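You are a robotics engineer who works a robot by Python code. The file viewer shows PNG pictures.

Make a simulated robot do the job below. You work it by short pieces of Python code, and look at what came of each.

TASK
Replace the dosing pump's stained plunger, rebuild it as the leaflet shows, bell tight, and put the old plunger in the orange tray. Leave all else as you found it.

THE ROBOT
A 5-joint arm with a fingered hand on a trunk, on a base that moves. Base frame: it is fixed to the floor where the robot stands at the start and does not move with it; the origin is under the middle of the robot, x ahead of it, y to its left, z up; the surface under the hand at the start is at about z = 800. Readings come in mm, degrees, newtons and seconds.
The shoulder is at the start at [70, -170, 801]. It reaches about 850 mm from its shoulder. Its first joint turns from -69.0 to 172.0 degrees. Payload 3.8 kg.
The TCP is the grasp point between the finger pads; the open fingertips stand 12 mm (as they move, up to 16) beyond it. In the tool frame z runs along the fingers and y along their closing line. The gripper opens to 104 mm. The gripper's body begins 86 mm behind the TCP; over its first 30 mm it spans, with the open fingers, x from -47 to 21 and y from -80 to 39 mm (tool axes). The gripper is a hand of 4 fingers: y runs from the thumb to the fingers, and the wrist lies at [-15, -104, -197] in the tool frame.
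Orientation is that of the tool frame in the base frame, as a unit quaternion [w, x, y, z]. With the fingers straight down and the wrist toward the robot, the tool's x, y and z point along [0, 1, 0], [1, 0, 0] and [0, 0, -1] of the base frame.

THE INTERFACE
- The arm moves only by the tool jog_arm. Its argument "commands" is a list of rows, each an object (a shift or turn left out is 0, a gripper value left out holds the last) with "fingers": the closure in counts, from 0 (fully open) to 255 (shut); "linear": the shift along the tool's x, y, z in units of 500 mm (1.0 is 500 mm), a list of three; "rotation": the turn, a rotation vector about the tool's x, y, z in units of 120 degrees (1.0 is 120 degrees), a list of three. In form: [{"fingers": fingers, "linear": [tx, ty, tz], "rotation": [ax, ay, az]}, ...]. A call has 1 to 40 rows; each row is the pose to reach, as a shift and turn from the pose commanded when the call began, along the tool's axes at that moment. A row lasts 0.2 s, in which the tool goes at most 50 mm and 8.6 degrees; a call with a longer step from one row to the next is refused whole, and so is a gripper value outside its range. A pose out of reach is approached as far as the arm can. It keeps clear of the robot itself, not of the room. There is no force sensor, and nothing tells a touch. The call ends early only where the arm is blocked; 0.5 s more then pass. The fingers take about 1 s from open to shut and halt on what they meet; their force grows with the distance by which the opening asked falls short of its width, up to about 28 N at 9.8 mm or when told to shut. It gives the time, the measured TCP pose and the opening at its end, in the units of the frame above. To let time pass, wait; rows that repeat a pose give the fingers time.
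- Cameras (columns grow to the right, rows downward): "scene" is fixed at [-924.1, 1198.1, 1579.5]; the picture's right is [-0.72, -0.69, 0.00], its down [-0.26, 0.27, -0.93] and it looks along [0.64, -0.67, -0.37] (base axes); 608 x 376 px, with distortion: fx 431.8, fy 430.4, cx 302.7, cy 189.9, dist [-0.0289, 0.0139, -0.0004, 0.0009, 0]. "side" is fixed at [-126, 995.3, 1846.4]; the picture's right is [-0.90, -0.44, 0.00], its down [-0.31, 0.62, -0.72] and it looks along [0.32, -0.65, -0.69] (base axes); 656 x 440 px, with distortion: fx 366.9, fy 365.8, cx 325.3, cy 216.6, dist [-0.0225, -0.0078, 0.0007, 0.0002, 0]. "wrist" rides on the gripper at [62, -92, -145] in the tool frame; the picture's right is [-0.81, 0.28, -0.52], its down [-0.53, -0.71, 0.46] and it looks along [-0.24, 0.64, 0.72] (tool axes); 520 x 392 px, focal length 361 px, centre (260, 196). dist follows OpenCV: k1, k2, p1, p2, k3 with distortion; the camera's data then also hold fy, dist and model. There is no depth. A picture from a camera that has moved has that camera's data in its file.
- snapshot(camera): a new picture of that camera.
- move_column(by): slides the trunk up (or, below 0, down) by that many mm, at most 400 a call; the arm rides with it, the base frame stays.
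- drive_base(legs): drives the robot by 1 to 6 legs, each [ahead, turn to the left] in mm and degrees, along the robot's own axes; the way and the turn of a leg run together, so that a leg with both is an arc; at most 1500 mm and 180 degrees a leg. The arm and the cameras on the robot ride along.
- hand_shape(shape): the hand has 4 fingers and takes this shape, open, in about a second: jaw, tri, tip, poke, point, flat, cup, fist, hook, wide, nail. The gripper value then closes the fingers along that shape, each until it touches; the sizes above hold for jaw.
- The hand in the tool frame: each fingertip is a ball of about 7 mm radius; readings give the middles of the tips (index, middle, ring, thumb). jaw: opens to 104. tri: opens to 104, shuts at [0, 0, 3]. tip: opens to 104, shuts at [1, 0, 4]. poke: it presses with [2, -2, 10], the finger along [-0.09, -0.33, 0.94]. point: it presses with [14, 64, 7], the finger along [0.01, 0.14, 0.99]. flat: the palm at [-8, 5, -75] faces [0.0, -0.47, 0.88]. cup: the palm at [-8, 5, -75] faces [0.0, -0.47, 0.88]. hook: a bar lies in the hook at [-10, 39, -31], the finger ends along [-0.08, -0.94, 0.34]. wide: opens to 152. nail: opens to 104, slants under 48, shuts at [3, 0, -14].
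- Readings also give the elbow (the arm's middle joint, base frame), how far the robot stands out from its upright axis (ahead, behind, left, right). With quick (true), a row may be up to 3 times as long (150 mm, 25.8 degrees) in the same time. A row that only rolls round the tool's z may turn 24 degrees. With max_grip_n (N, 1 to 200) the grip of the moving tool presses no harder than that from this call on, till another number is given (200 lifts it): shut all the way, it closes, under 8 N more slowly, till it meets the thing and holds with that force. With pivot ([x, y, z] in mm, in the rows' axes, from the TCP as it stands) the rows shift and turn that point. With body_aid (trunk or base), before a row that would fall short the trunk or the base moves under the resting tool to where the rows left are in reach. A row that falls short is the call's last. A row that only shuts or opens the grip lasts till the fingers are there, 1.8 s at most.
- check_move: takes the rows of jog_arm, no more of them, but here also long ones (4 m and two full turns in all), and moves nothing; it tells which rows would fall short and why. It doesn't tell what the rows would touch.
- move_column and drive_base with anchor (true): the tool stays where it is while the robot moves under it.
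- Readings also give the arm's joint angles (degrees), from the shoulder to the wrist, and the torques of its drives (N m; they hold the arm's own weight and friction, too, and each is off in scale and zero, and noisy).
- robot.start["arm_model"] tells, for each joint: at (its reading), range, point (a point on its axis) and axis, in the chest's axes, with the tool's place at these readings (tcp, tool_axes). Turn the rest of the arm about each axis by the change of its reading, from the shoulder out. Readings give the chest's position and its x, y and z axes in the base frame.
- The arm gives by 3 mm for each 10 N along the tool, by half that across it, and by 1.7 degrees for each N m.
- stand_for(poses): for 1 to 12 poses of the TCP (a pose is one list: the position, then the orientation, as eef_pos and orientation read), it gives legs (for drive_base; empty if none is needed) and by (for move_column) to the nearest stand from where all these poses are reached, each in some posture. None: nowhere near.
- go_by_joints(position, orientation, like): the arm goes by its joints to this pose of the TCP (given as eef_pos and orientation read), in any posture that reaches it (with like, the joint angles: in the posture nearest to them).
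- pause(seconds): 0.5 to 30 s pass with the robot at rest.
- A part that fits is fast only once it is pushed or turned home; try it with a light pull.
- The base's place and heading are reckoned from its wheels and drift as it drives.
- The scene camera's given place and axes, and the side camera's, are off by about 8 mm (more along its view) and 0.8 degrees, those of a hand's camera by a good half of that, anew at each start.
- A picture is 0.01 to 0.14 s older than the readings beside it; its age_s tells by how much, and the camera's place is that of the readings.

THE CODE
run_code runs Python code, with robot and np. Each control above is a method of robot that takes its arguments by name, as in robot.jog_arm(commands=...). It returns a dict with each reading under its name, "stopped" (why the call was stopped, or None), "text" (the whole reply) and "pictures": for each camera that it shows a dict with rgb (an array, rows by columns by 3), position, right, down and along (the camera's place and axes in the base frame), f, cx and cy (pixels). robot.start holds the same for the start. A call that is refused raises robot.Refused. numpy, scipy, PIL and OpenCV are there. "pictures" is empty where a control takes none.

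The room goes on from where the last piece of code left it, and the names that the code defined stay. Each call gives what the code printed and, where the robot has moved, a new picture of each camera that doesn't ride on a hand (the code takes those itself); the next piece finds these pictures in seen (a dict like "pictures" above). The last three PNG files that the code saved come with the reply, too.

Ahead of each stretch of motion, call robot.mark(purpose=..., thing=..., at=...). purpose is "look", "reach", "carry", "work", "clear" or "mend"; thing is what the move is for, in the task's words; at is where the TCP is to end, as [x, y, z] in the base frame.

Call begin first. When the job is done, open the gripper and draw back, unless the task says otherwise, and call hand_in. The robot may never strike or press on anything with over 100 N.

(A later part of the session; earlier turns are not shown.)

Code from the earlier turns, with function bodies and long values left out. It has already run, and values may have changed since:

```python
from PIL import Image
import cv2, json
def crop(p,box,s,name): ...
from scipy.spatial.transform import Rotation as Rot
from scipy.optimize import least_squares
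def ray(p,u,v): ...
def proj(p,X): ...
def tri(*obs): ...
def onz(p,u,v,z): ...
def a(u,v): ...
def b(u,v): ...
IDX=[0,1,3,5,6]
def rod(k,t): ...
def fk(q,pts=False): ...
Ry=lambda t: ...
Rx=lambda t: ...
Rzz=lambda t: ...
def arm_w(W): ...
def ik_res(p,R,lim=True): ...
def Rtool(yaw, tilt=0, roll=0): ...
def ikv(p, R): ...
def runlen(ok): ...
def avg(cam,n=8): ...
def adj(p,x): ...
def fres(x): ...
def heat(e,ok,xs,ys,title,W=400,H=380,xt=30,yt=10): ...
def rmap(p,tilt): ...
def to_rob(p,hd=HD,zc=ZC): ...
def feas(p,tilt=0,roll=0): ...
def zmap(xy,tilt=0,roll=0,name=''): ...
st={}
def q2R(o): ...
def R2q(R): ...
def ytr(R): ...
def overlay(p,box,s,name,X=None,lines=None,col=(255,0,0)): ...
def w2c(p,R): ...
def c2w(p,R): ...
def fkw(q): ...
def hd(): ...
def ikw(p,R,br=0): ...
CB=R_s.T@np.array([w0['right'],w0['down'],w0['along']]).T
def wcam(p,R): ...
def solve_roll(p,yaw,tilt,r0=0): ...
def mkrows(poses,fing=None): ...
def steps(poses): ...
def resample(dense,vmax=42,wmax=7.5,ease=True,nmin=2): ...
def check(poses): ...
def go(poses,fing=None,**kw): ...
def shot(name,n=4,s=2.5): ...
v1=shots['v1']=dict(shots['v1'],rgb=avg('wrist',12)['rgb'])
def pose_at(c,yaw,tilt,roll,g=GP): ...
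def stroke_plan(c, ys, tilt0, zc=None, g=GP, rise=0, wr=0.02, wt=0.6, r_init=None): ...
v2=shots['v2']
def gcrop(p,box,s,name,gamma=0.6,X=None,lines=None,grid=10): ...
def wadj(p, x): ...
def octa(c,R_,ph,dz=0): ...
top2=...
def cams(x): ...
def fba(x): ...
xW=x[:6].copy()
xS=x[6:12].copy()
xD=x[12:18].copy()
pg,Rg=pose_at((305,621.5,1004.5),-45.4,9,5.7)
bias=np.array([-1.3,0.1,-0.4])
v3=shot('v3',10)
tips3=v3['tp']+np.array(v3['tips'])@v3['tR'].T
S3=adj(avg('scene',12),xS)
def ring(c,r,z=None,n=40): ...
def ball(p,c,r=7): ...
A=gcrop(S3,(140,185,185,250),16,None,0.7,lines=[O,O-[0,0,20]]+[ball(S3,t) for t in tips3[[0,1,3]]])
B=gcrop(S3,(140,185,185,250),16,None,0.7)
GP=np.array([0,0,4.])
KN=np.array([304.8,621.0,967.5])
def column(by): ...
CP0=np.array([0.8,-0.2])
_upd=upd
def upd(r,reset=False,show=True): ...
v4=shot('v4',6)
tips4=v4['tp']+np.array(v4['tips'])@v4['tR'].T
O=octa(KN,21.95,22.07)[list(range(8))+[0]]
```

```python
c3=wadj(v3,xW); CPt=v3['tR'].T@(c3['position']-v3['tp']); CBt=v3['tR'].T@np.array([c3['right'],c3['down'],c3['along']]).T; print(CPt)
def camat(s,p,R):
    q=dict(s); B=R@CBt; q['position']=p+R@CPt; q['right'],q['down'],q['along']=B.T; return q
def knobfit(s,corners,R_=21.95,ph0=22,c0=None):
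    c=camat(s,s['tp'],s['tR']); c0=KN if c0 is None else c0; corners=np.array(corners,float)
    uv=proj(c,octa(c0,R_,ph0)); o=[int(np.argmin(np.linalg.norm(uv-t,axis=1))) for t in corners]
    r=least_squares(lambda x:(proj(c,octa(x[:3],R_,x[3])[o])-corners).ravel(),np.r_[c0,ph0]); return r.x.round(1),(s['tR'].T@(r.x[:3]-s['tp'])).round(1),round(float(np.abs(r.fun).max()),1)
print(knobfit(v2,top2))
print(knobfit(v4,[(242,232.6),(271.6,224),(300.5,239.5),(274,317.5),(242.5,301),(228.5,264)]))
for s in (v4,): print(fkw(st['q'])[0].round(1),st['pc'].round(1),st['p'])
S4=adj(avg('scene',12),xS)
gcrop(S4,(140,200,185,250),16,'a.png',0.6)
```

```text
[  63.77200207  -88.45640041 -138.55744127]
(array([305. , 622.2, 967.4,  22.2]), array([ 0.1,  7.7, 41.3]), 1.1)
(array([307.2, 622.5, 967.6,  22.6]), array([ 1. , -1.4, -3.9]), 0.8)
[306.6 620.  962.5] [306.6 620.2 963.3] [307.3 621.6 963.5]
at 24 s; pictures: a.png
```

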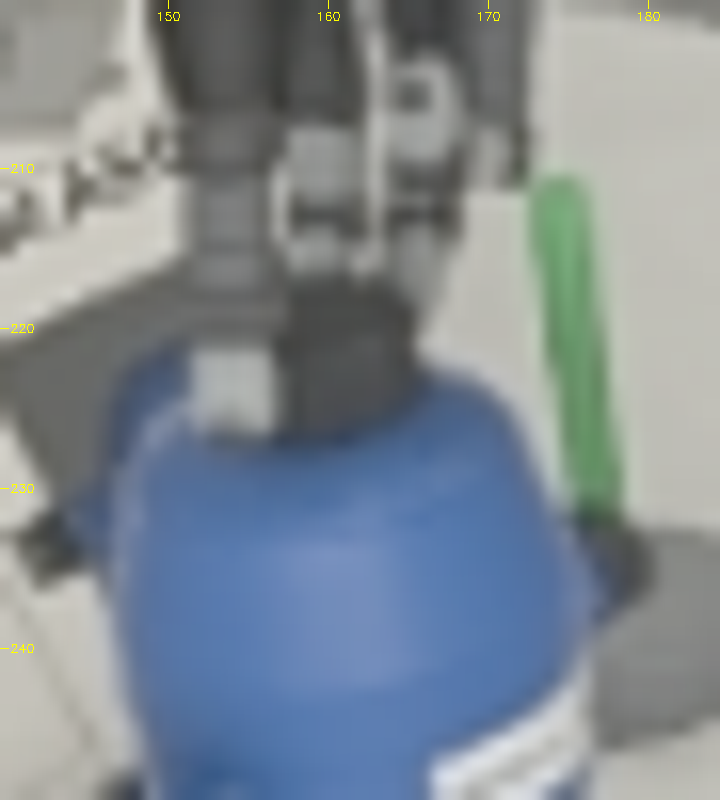

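```python
KC=st['pc']+st['Rc']@GP; print(KC); st['cp'][2]=1398.2
YS=np.arange(-70.4,29.7,2.5)
PL,TAB=stroke_plan(KC,YS,9); print(TAB[::4].round(1))
def sp(yaw,dz=0):
    t=np.interp(yaw,TAB[:,0],TAB[:,1]); r=np.interp(yaw,TAB[:,0],TAB[:,2]); return pose_at(KC+[0,0,dz],yaw,t,r,GP)
def stroke(y0,y1,z0=0,z1=0,w=7.0):
    n=int(np.ceil(abs(y1-y0)/w))+1; ww=np.ones(n)
    if n>=3: ww[0]=ww[-1]=0.5
    s=np.cumsum(ww)/ww.sum(); return [sp(y0+(y1-y0)*t,z0+(z1-z0)*t) for t in s]
print(check(stroke(-45.4,24.6)))
robot.mark(purpose='work',thing='bell (unscrew by its knob)',at=sp(24.6)[0].round().tolist())
go([(st['pc'],st['Rc'])],fing=[255]); print(st['r']['fingertips']); g1=shot('g1',3)
go(stroke(-45.4,-20.4,0,0.2,6)); print(st['r']['fingertips']); g2=shot('g2',3)
Image.fromarray(np.hstack([gcrop(g,(170,170,350,392),4,None,0.6) for g in (g1,g2)])).save('a.png')
```

```text
[306.39644897 620.94856915 959.35701196]
[[ -70.4    8.    10.3    0.    44.7   28.2   39.8 -111.8  158.9]
 [ -60.4    7.6    6.6    0.    42.4   28.9   44.  -112.3  147.7]
 [ -50.4    8.     4.6    0.    39.1   29.5   49.9 -112.2  137.9]
 [ -40.4    8.6    3.6    0.    35.7   30.2   55.8 -111.4  128.9]
 [ -30.4    8.8    2.     0.    33.3   30.8   59.8 -110.   119.4]
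 [ -20.4    8.9    0.1    0.    31.5   31.4   62.5 -108.3  109.6]
 [ -10.4    9.    -2.     0.    30.1   31.9   64.6 -106.3   99.7]
 [  -0.4    9.    -4.     0.    28.9   32.3   66.5 -104.1   89.9]
 [   9.6    9.    -6.2    0.    27.7   32.7   68.2 -101.8   80.2]
 [  19.6    9.    -8.4    0.    26.6   32.9   69.8  -99.4   70.4]
 [  29.6    8.9  -10.7    0.    25.3   33.    71.7  -96.9   60.9]]
every row is in reach
t 25.7 p [306.3, 619.8, 963.2] ytr [-45.4   8.9   5.8] w 36.5 q [  35.7   29.7   55.  -111.1  135. ] chest [-0.3, 0.2, 1399.3] base [1.8, 3.2, 109.0] tq [12.07  5.55  4.57 -0.32 -0.08]  
  err [-0.3 -0.4 -0.1] [ 0.  -0.1 -0. ] travel [-851.0, 89.0]
[[9.2, 26.2, 3.5], [-9.0, 27.1, 3.1], [-24.1, -6.9, -57.6], [0.9, -25.1, 2.8]]
t 27.4 p [306.6, 618.8, 963.4] ytr [-20.8   8.8   0.1] w 31.6 q [  31.2   31.2   62.4 -108.   110.3] chest [0.3, 0.7, 1400.3] base [1.8, 3.2, 109.0] tq [10.85  7.01  4.58 -0.33 -0.29]  
  err [-0.4 -1.9 -0.1] [-0.  -0.1 -0.4] travel [-851.0, 89.0]
[[7.9, 26.0, 3.4], [-9.7, 24.9, 4.0], [-24.3, -3.9, -65.0], [3.0, -25.2, 2.2]]
at 27 s; pictures: scene, side, g1.png, g2.png, a.png
```

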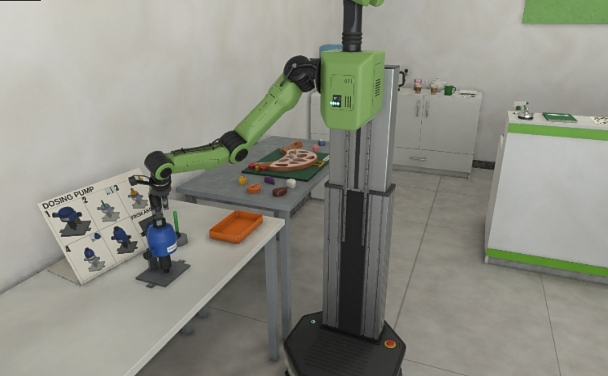

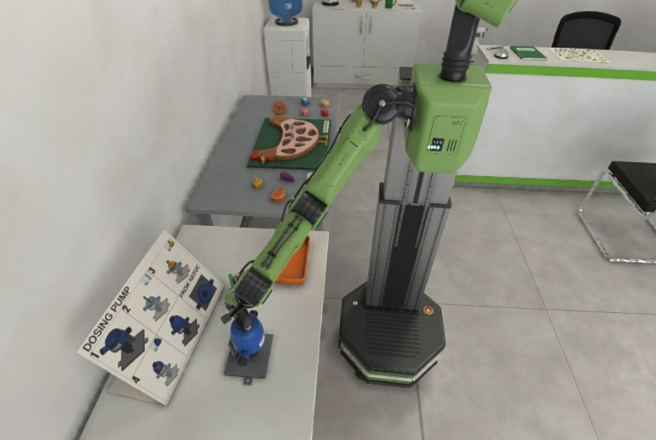

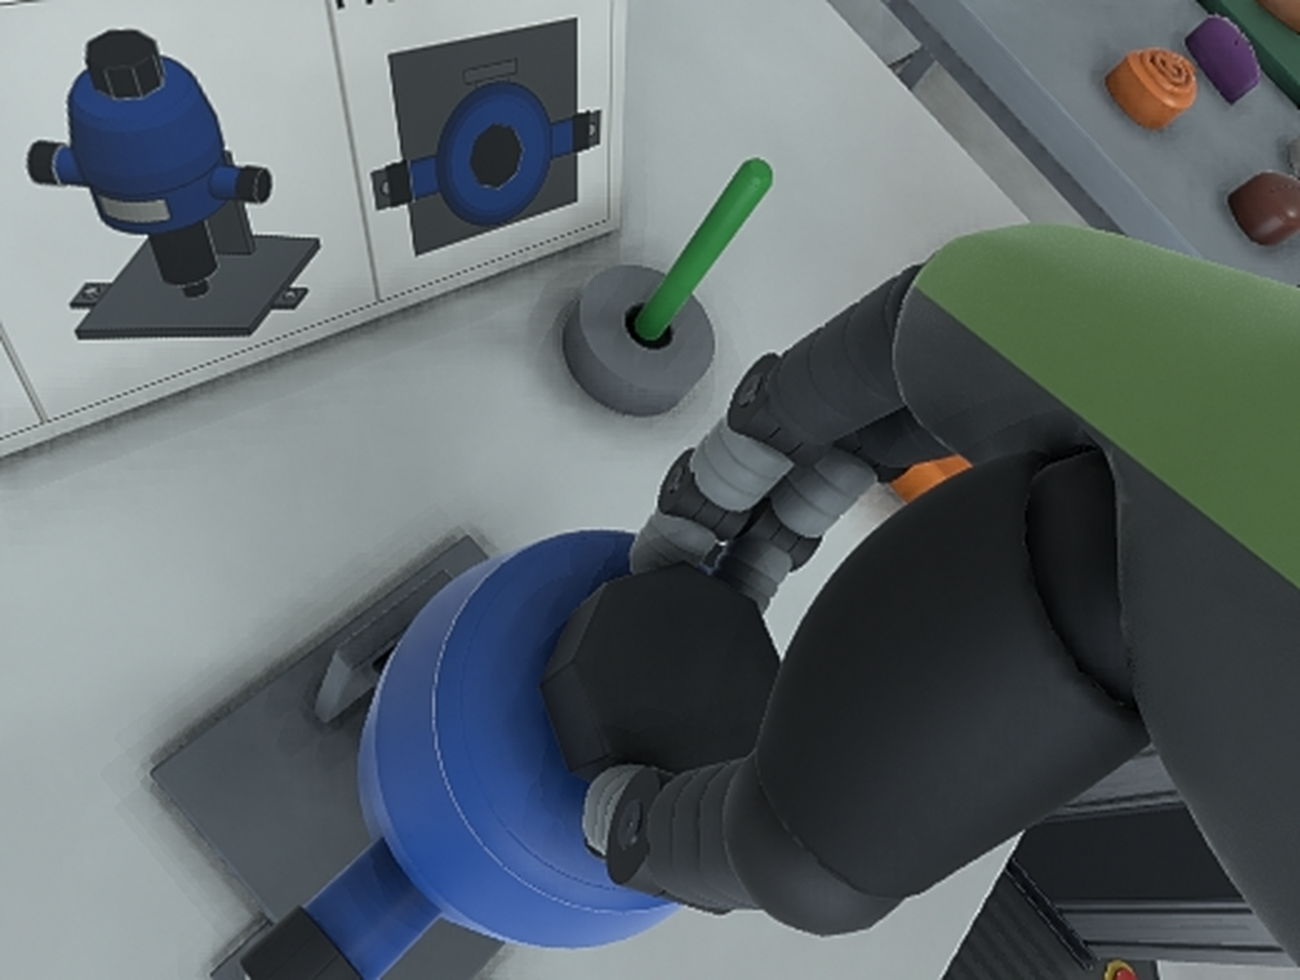

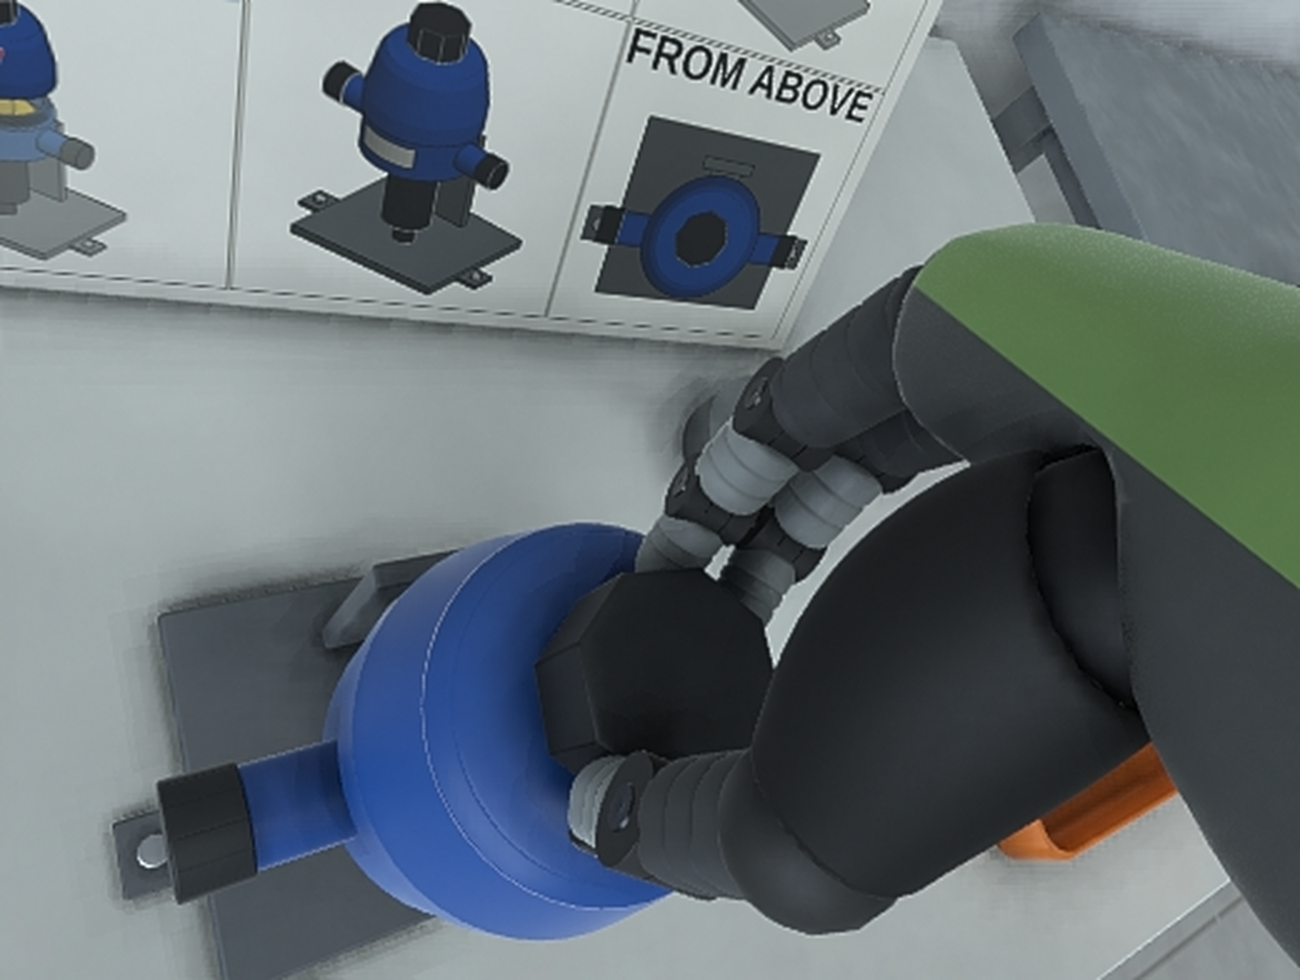

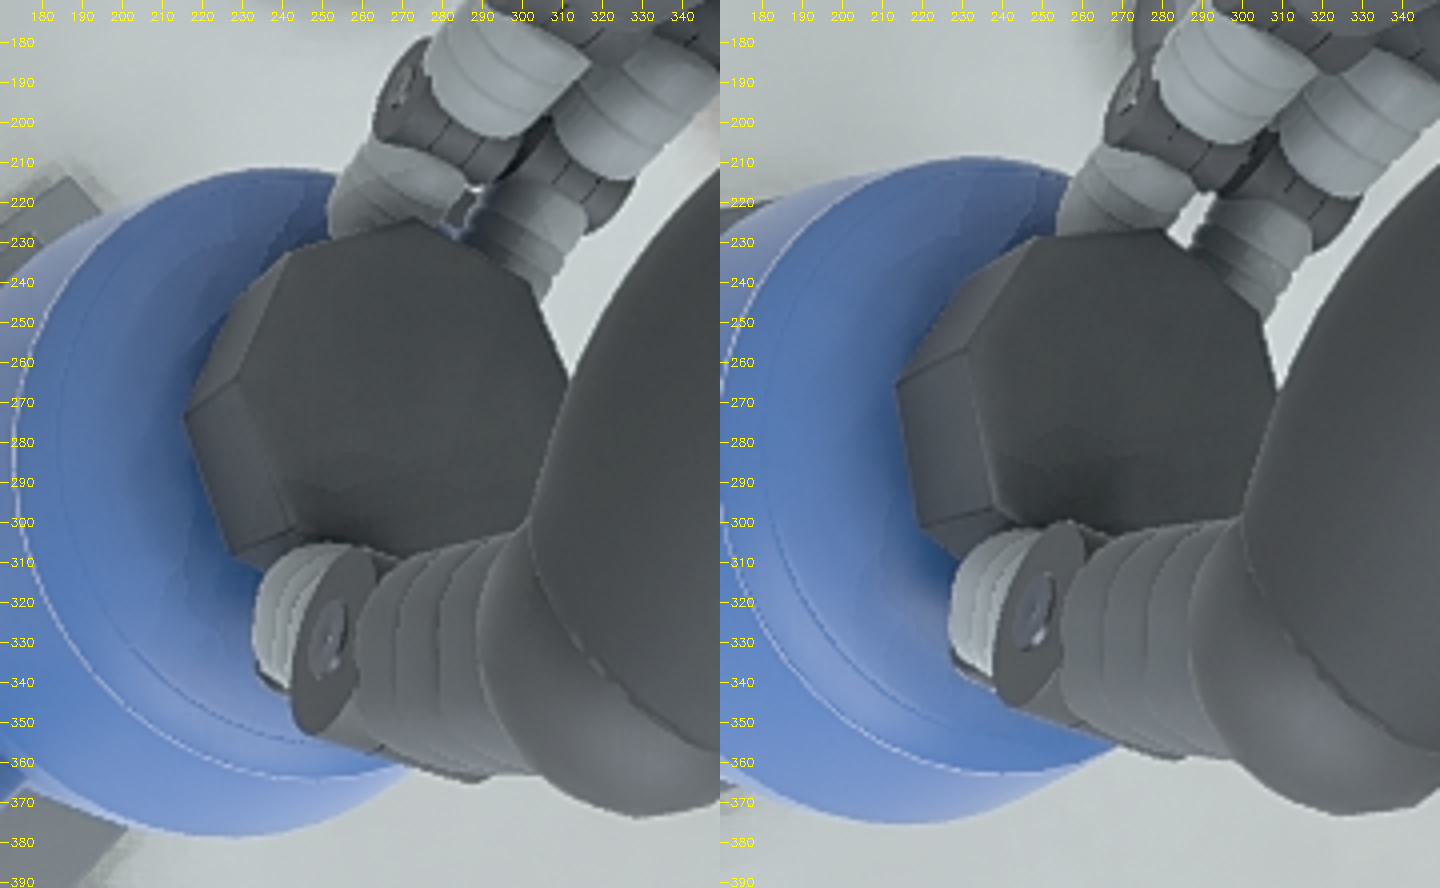

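```python
print(knobfit(g2,[(249,229),(280.5,226.5),(304.5,247.5),(232,256.5),(238,296)],ph0=38))
go(stroke(-20.4,24.6,0.2,0.6)); print(st['r']['fingertips']); g3=shot('g3',3)
gcrop(g3,(170,170,350,392),4,'a.png',0.6)
```

```text
(array([305.1, 620.2, 968.7,  38.2]), array([ 0.8, -2.7, -5. ]), 0.8)
t 29.5 p [307.6, 620.9, 963.6] ytr [24.6  8.6 -9.2] w 30.8 q [ 25.4  32.9  70.8 -97.5  66.2] chest [-0.5, 0.2, 1400.2] base [1.8, 3.1, 108.9] tq [10.77  7.14  4.31 -0.03 -0.18]  
  err [ 0.9 -0.9 -0.3] [ 0.5 -0.2 -0. ] travel [-851.0, 89.0]
[[9.4, 24.0, 4.7], [-9.0, 25.2, 4.6], [-24.3, -3.9, -65.0], [-0.5, -26.0, 3.0]]
at 29 s; pictures: scene, side, g3.png, a.png
```

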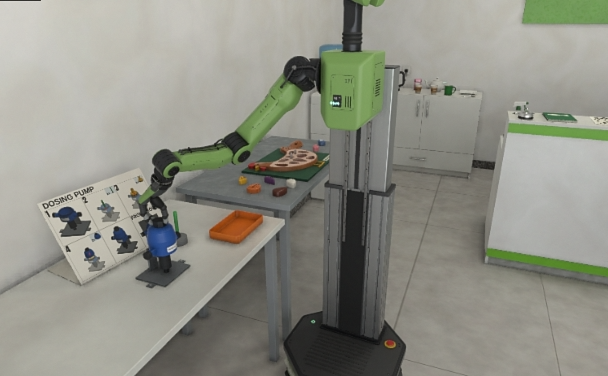

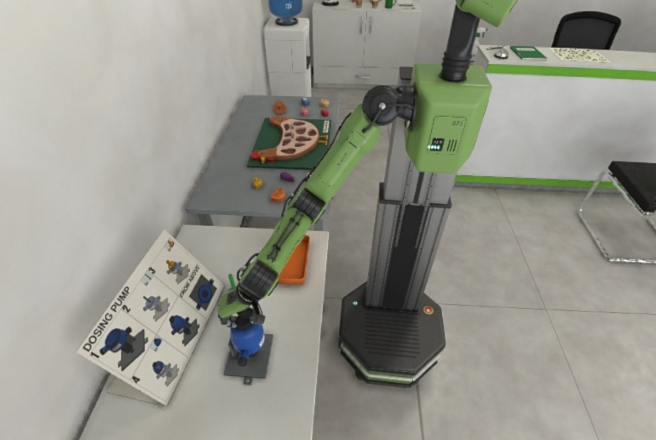

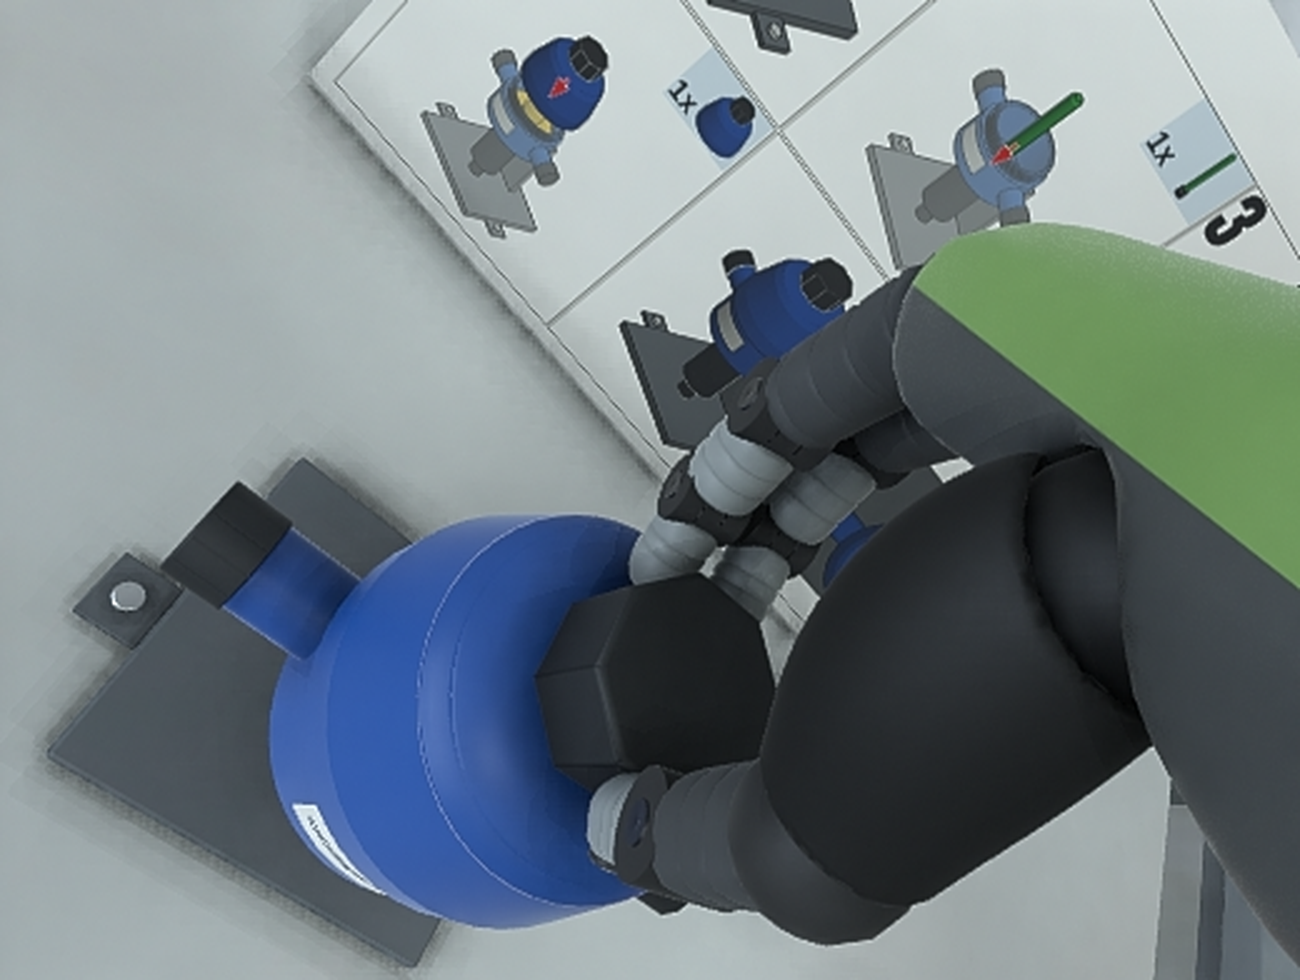

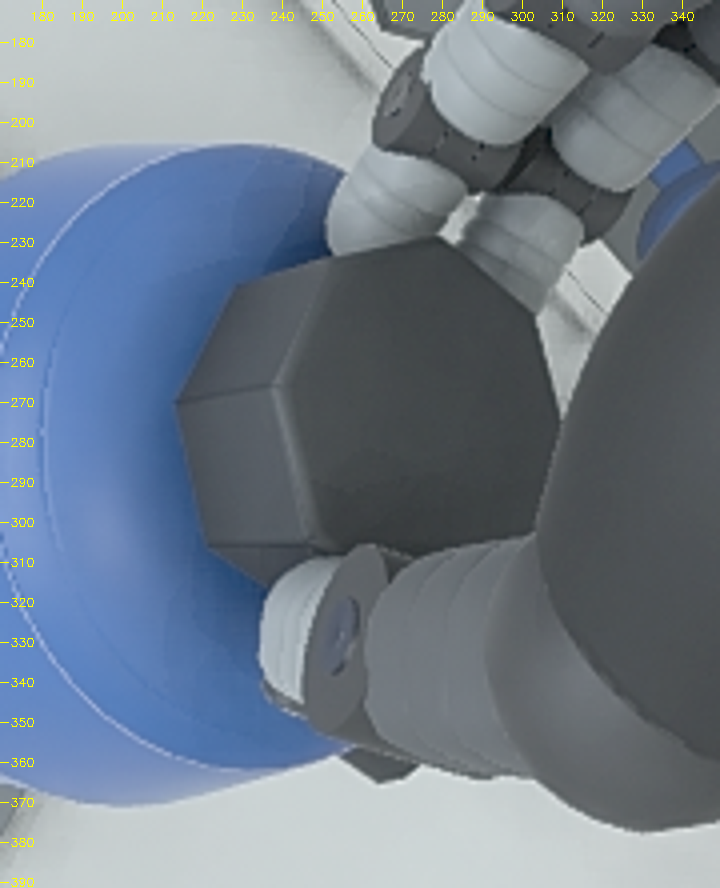

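```python
print(knobfit(g3,[(251.5,233.5),(279.5,228.5),(303.5,248.5),(239,266),(247,306)],ph0=88))
def cycle(y_from,y_back,y_to,z_from,z_grip,z_to,opn=100):
    P_=[sp(y_from,z_from)]; F=[opn]
    back=stroke(y_from,y_back,z_from,z_grip,8.2); P_+=back; F+=[opn]*len(back)
    P_+=[back[-1]]*2; F+=[opn+25,255]
    fw=stroke(y_back,y_to,z_grip,z_to,7.8); P_+=fw; F+=[255]*len(fw)
    return P_,F
P_,F=cycle(24.6,-66.5,26,0.6,0.6,3.5); print(len(P_),steps(P_).max(0)); c=check(P_); print(c)
if c.startswith('every'):
    go(P_,F); print(st['r']['fingertips']); g4=shot('g4',4)
    Image.fromarray(np.hstack([gcrop(g,(80,170,330,392),3,None,0.6) for g in (g3,g4)])).save('a.png')
```

```text
(array([304.8, 619.2, 969.9,  91.9]), array([-1.2, -4.2, -5.6]), 1.4)
29 [0.34513052 8.27409189]
every row is in reach
t 37.5 p [306.6, 618.9, 965.8] ytr [26.2  8.5 -9.6] w 32.6 q [ 24.9  33.   71.9 -97.6  64.7] chest [1.2, -0.3, 1399.4] base [1.8, 3.1, 108.9] tq [12.75  6.56  5.78  0.84 -0.09]  
  err [-0.  -2.9 -0.9] [ 0.4 -0.3  0.1] travel [-851.0, 89.0]
[[8.9, 24.9, 2.2], [-9.0, 25.2, 4.6], [-24.5, -4.6, -64.9], [0.2, -25.8, 2.8]]
at 37 s; pictures: scene, side, g4.png, a.png
```

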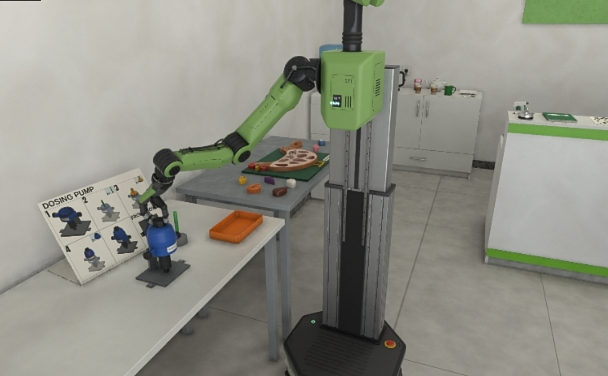

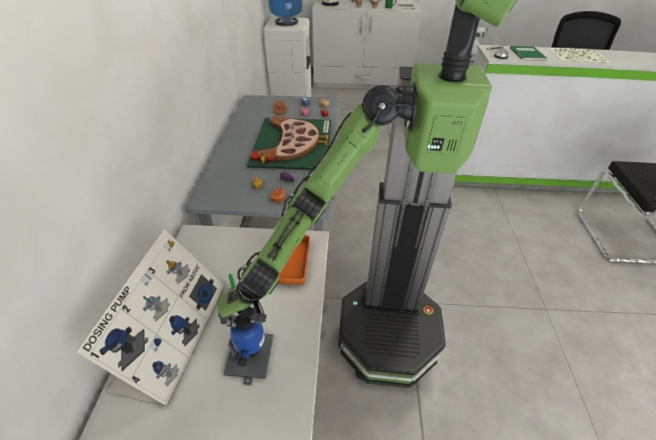

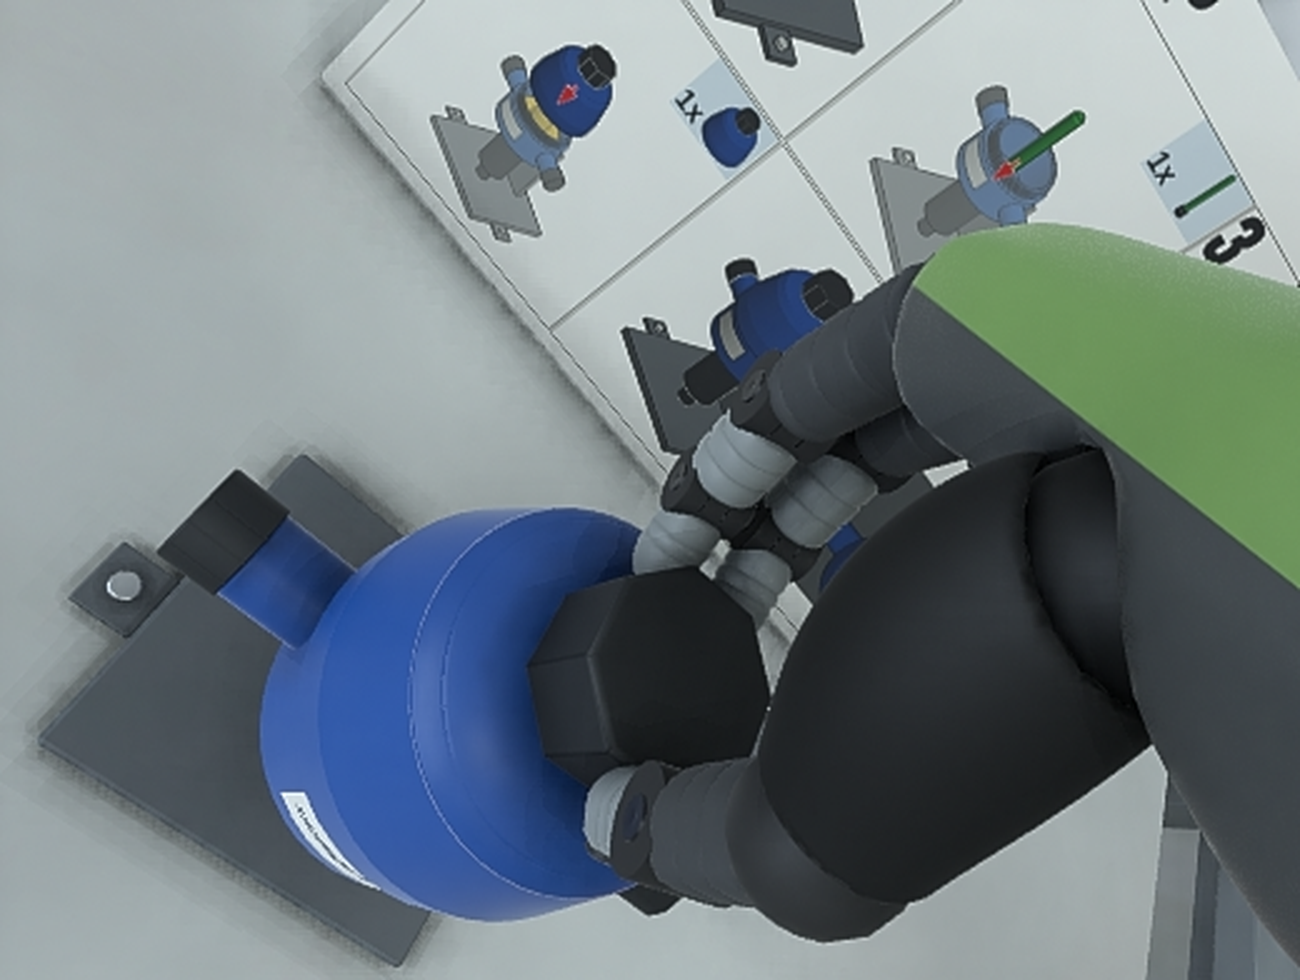

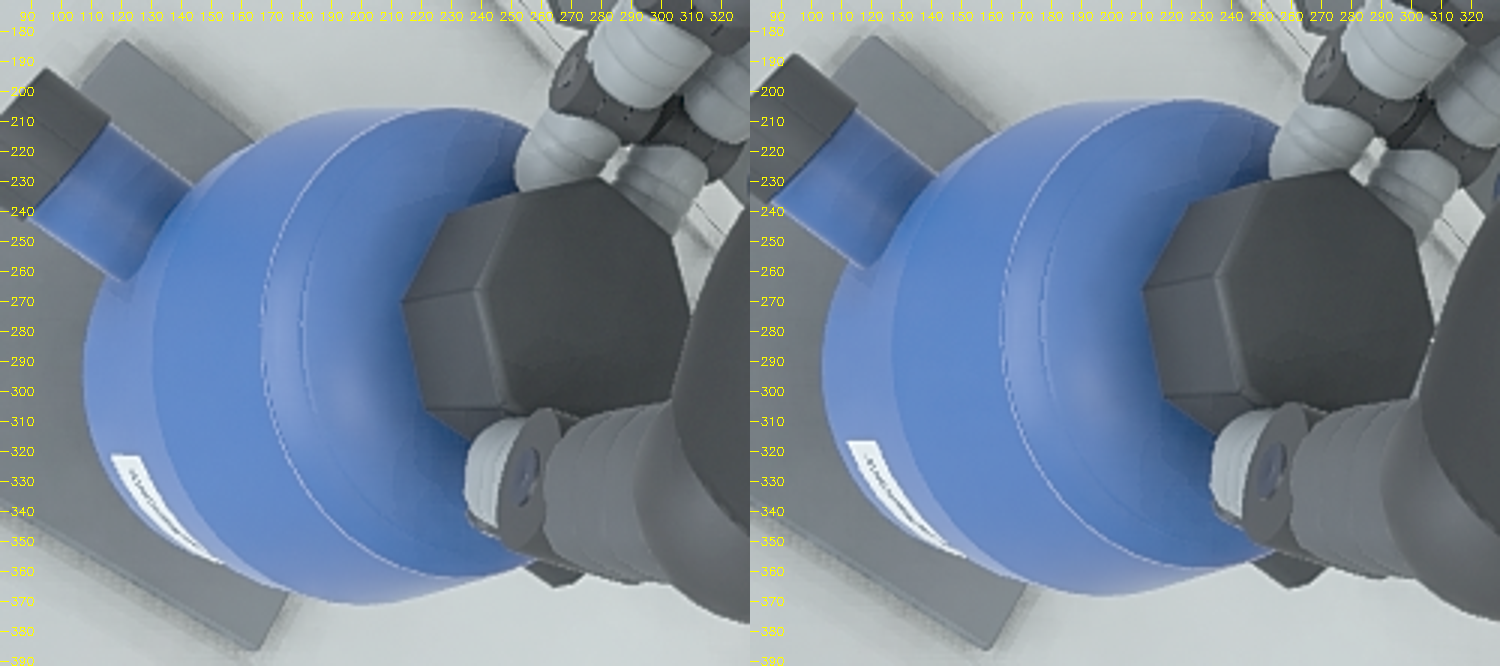

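```python
def jac(q):
    p,R=fk(q); J=np.zeros((6,5))
    for i in range(5):
        d=np.array(q,float); d[i]+=0.01; p2,R2=fk(d); J[:3,i]=st['C']@(p2-p)/1000/np.radians(.01); J[3:,i]=st['C']@Rot.from_matrix(R2@R.T).as_rotvec()/np.radians(.01)
    return J
def tq(): return np.array(st['r']['joint torques'])[IDX]
def force(t0,t1=None):
    J=jac(st['q']); t1=tq() if t1 is None else t1; w=np.array([1/.4,1/.4,1/.15,1/.05,1/.03]); A=J[[0,1,2,5]].T
    return np.linalg.lstsq(A*w[:,None],(t1-t0)*w,rcond=None)[0].round(2)
T3=np.array([10.77,7.14,4.31,-0.03,-0.1]); print('force by hand',force(T3))
KC[:2]=(306.2,620.4)
P_,F=cycle(26,-66.5,26,3.5,1.7,4.8); go(P_,F); print(st['r']['fingertips'],force(T3)); g5=shot('g5',4)
Image.fromarray(np.hstack([gcrop(g,(80,170,330,392),3,None,0.6) for g in (g4,g5)])).save('a.png')
```

```text
force by hand [-2.07  3.36  1.49  0.15]
t 46.0 p [307.8, 618.4, 966.2] ytr [26.2  8.4 -9.7] w 30.6 q [ 24.7  33.1  72.3 -97.9  64.9] chest [1.7, -0.3, 1399.4] base [1.8, 3.1, 108.9] tq [14.48  6.84  5.88  1.1  -0.08]  
  err [ 1.4 -2.9 -1.8] [ 0.3 -0.4  0.2] travel [-851.0, 89.0]
[[9.2, 26.0, 4.2], [-9.0, 23.9, 4.8], [-25.5, -4.3, -65.4], [1.3, -26.4, 2.8]] [-1.68  4.52  2.07  0.18]
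at 46 s; pictures: scene, side, g5.png, a.png
```

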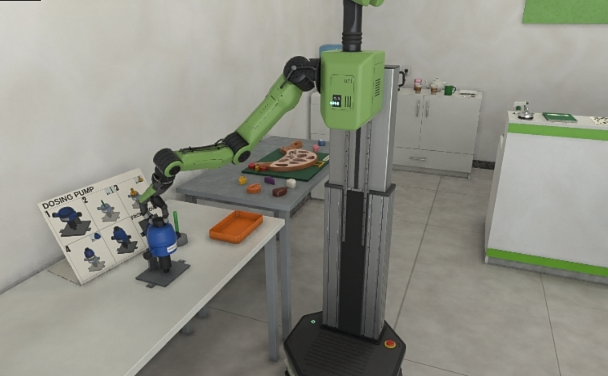

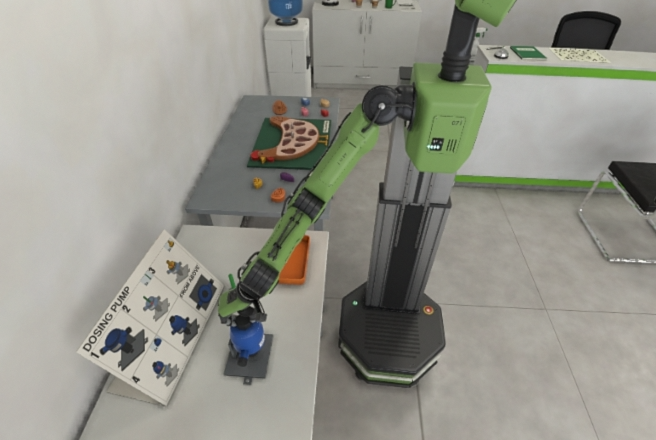

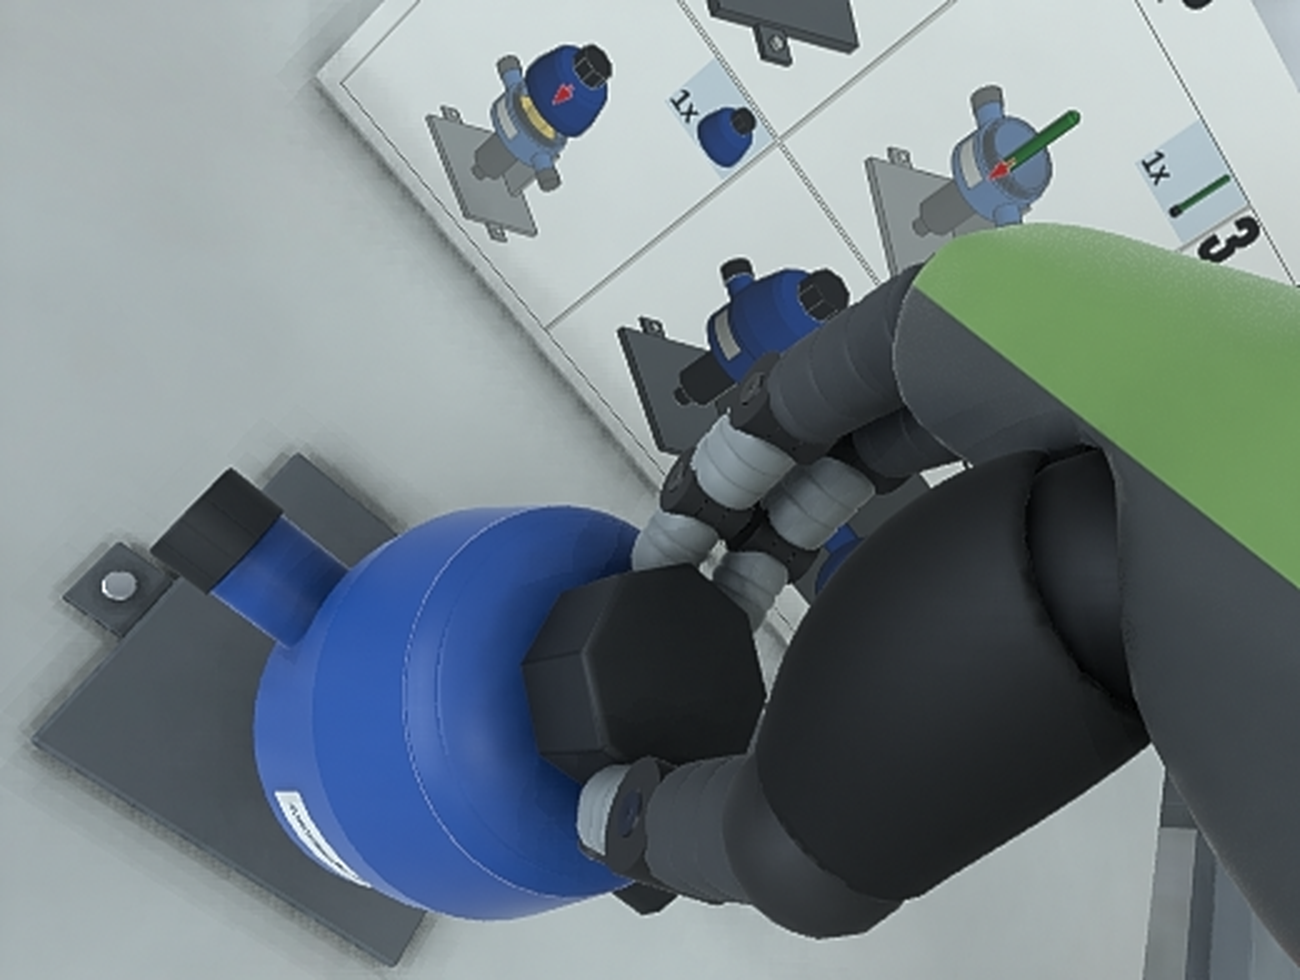

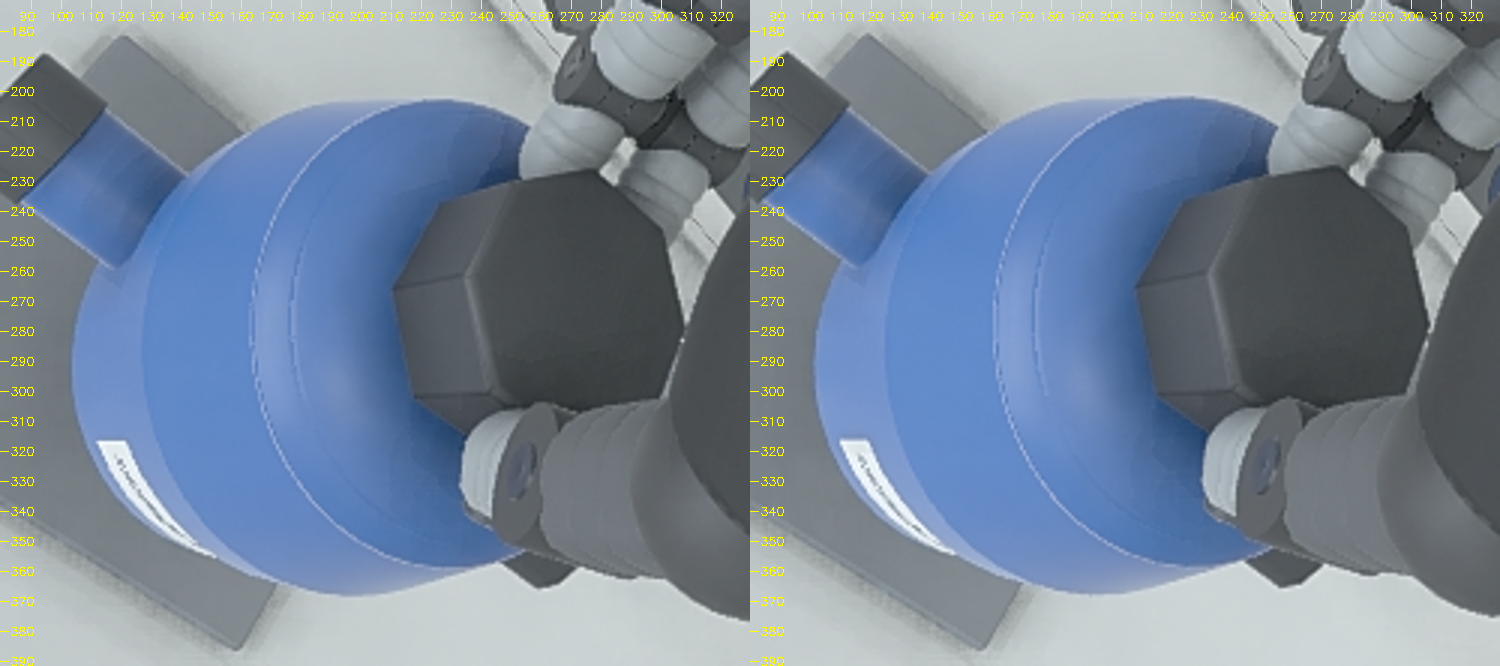

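```python
def edges(g):
    im=g['rgb'].astype(float)[283:293].mean(0); L=im.mean(1); bl=im[:,2]-im[:,0]
    i=90+np.argmax(np.diff(bl)[90:120]); d=np.diff(bl)[i-2:i+3]; e0=(np.arange(i-2,i+3)+.5)@d/d.sum()
    im=g['rgb'].astype(float)[278:285].mean(0); r=im[:,0]-cv2.blur(im[:,0][None],(7,1))[0]; j=150+np.argmax(r[150:175]); d=np.maximum(r[j-1:j+2],0); e1=np.arange(j-1,j+2)@d/d.sum()
    return round(e0,2),round(e1,2),round(e1-e0,2),g['tp'][2]
P_,F=cycle(26,-66.5,26,4.8,2.6,6.2); go(P_,F); print(st['r']['fingertips'],force(T3)); g6=shot('g6',4)
for g in (g3,g4,g5,g6): print(edges(g))
Image.fromarray(np.hstack([gcrop(g,(80,170,330,392),3,None,0.6) for g in (g5,g6)])).save('a.png')
```

```text
t 54.1 p [307.6, 618.9, 966.9] ytr [26.2  8.4 -9.7] w 33.2 q [ 24.8  33.1  72.4 -98.1  64.7] chest [0.3, 0.9, 1399.0] base [1.8, 3.1, 108.9] tq [13.69  8.09  5.95  0.67 -0.09]  
  err [ 1.2 -2.4 -2.5] [ 0.3 -0.4  0.2] travel [-851.0, 89.0]
[[9.1, 26.8, 3.2], [-9.1, 24.9, 3.8], [-24.7, -5.0, -65.6], [1.3, -26.4, 2.8]] [-0.54  2.72  3.98  0.11]
(np.float64(107.45), np.float64(167.89), np.float64(60.44), np.float64(963.6))
(np.float64(103.59), np.float64(163.0), np.float64(59.41), np.float64(965.8))
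(np.float64(101.19), np.float64(161.0), np.float64(59.81), np.float64(966.2))
(np.float64(101.6), np.float64(162.0), np.float64(60.4), np.float64(966.9))
at 54 s; pictures: scene, side, g6.png, a.png
```

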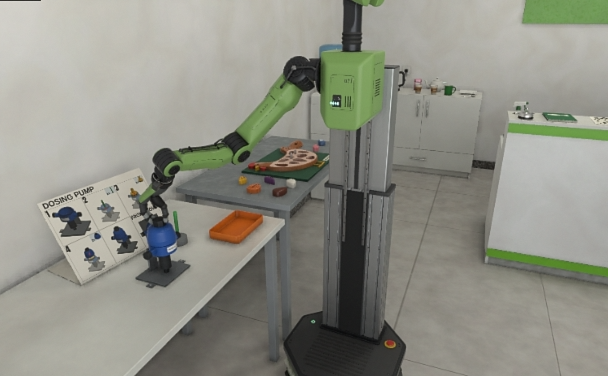

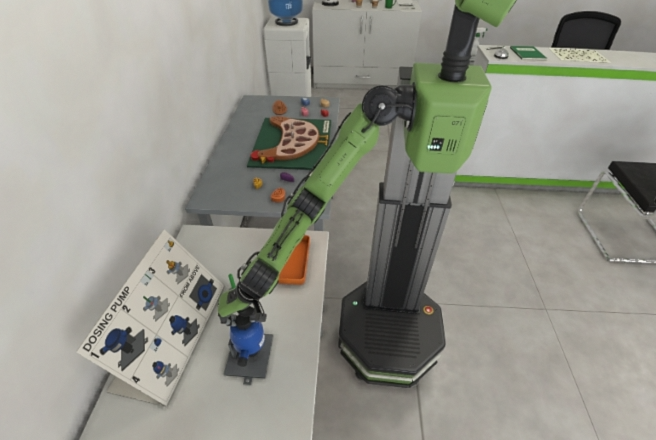

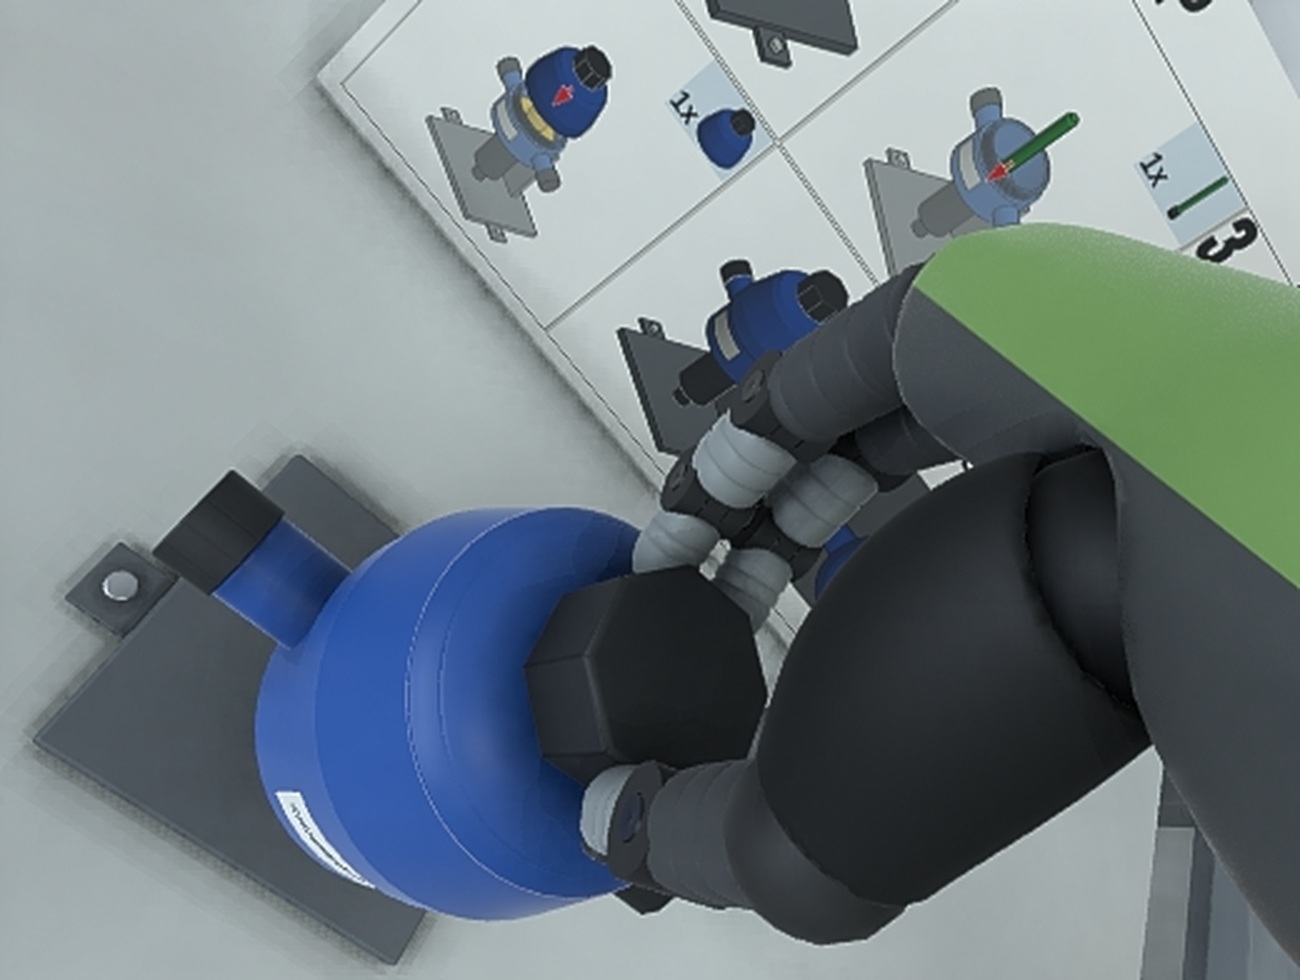

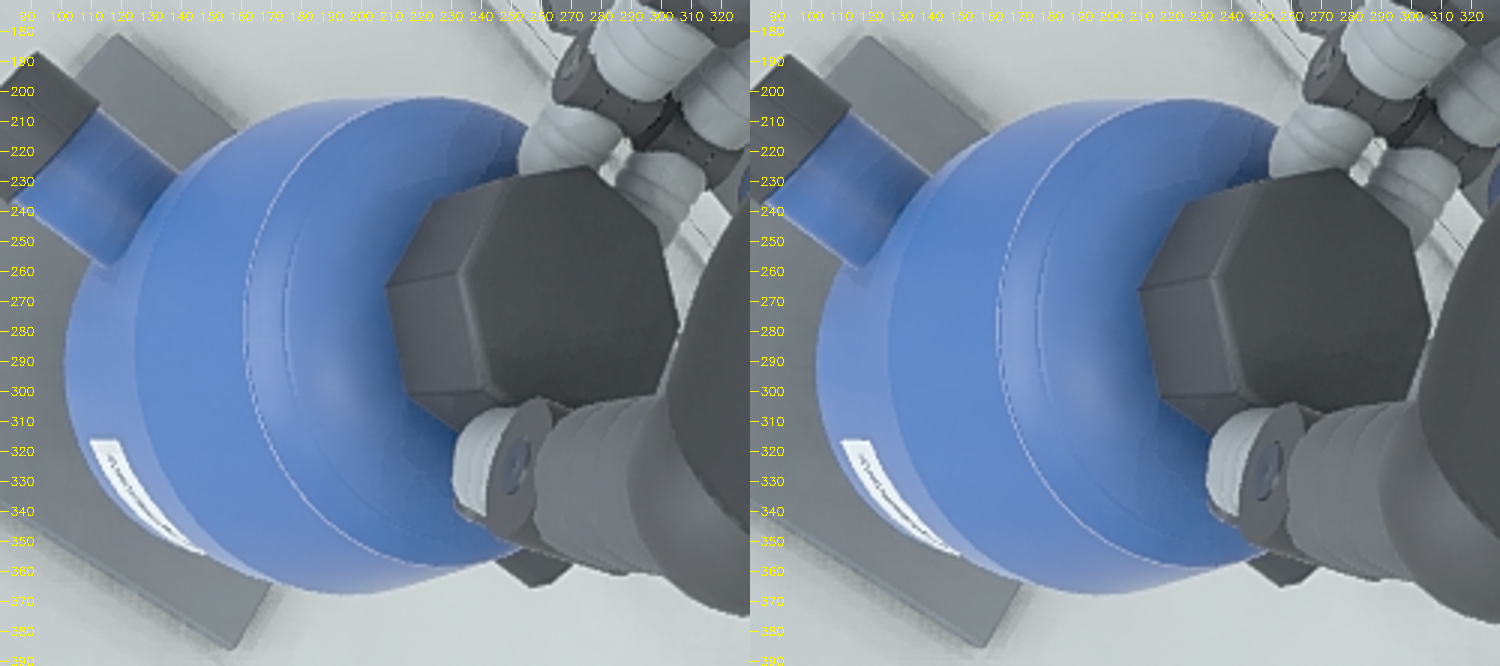

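```python
P_,F=cycle(26,-66.5,26,6.2,3.0,6.9); go(P_,F); print(st['r']['fingertips'],force(T3)); g7=shot('g7',4); print(edges(g7))
S7=adj(avg('scene',8),xS)
Image.fromarray(np.hstack([gcrop(g,(135,205,190,265),12,None,0.7) for g in (S3,S7)])).save('a.png')
```

```text
t 62.4 p [307.6, 618.7, 968.2] ytr [26.3  8.5 -9.9] w 32.3 q [ 24.8  33.2  72.6 -98.3  64.5] chest [0.1, 0.8, 1399.0] base [1.8, 3.1, 108.9] tq [13.4   7.23  6.23  1.   -0.06]  
  err [ 1.2 -2.6 -1.9] [ 0.2 -0.4  0.3] travel [-851.0, 89.0]
[[9.7, 25.2, 2.8], [-10.4, 24.1, 1.6], [-25.3, -4.4, -65.0], [1.3, -26.4, 2.8]] [-1.74  4.06  2.89  0.15]
(np.float64(100.26), np.float64(161.07), np.float64(60.81), np.float64(968.2))
at 62 s; pictures: scene, side, g7.png, a.png
```

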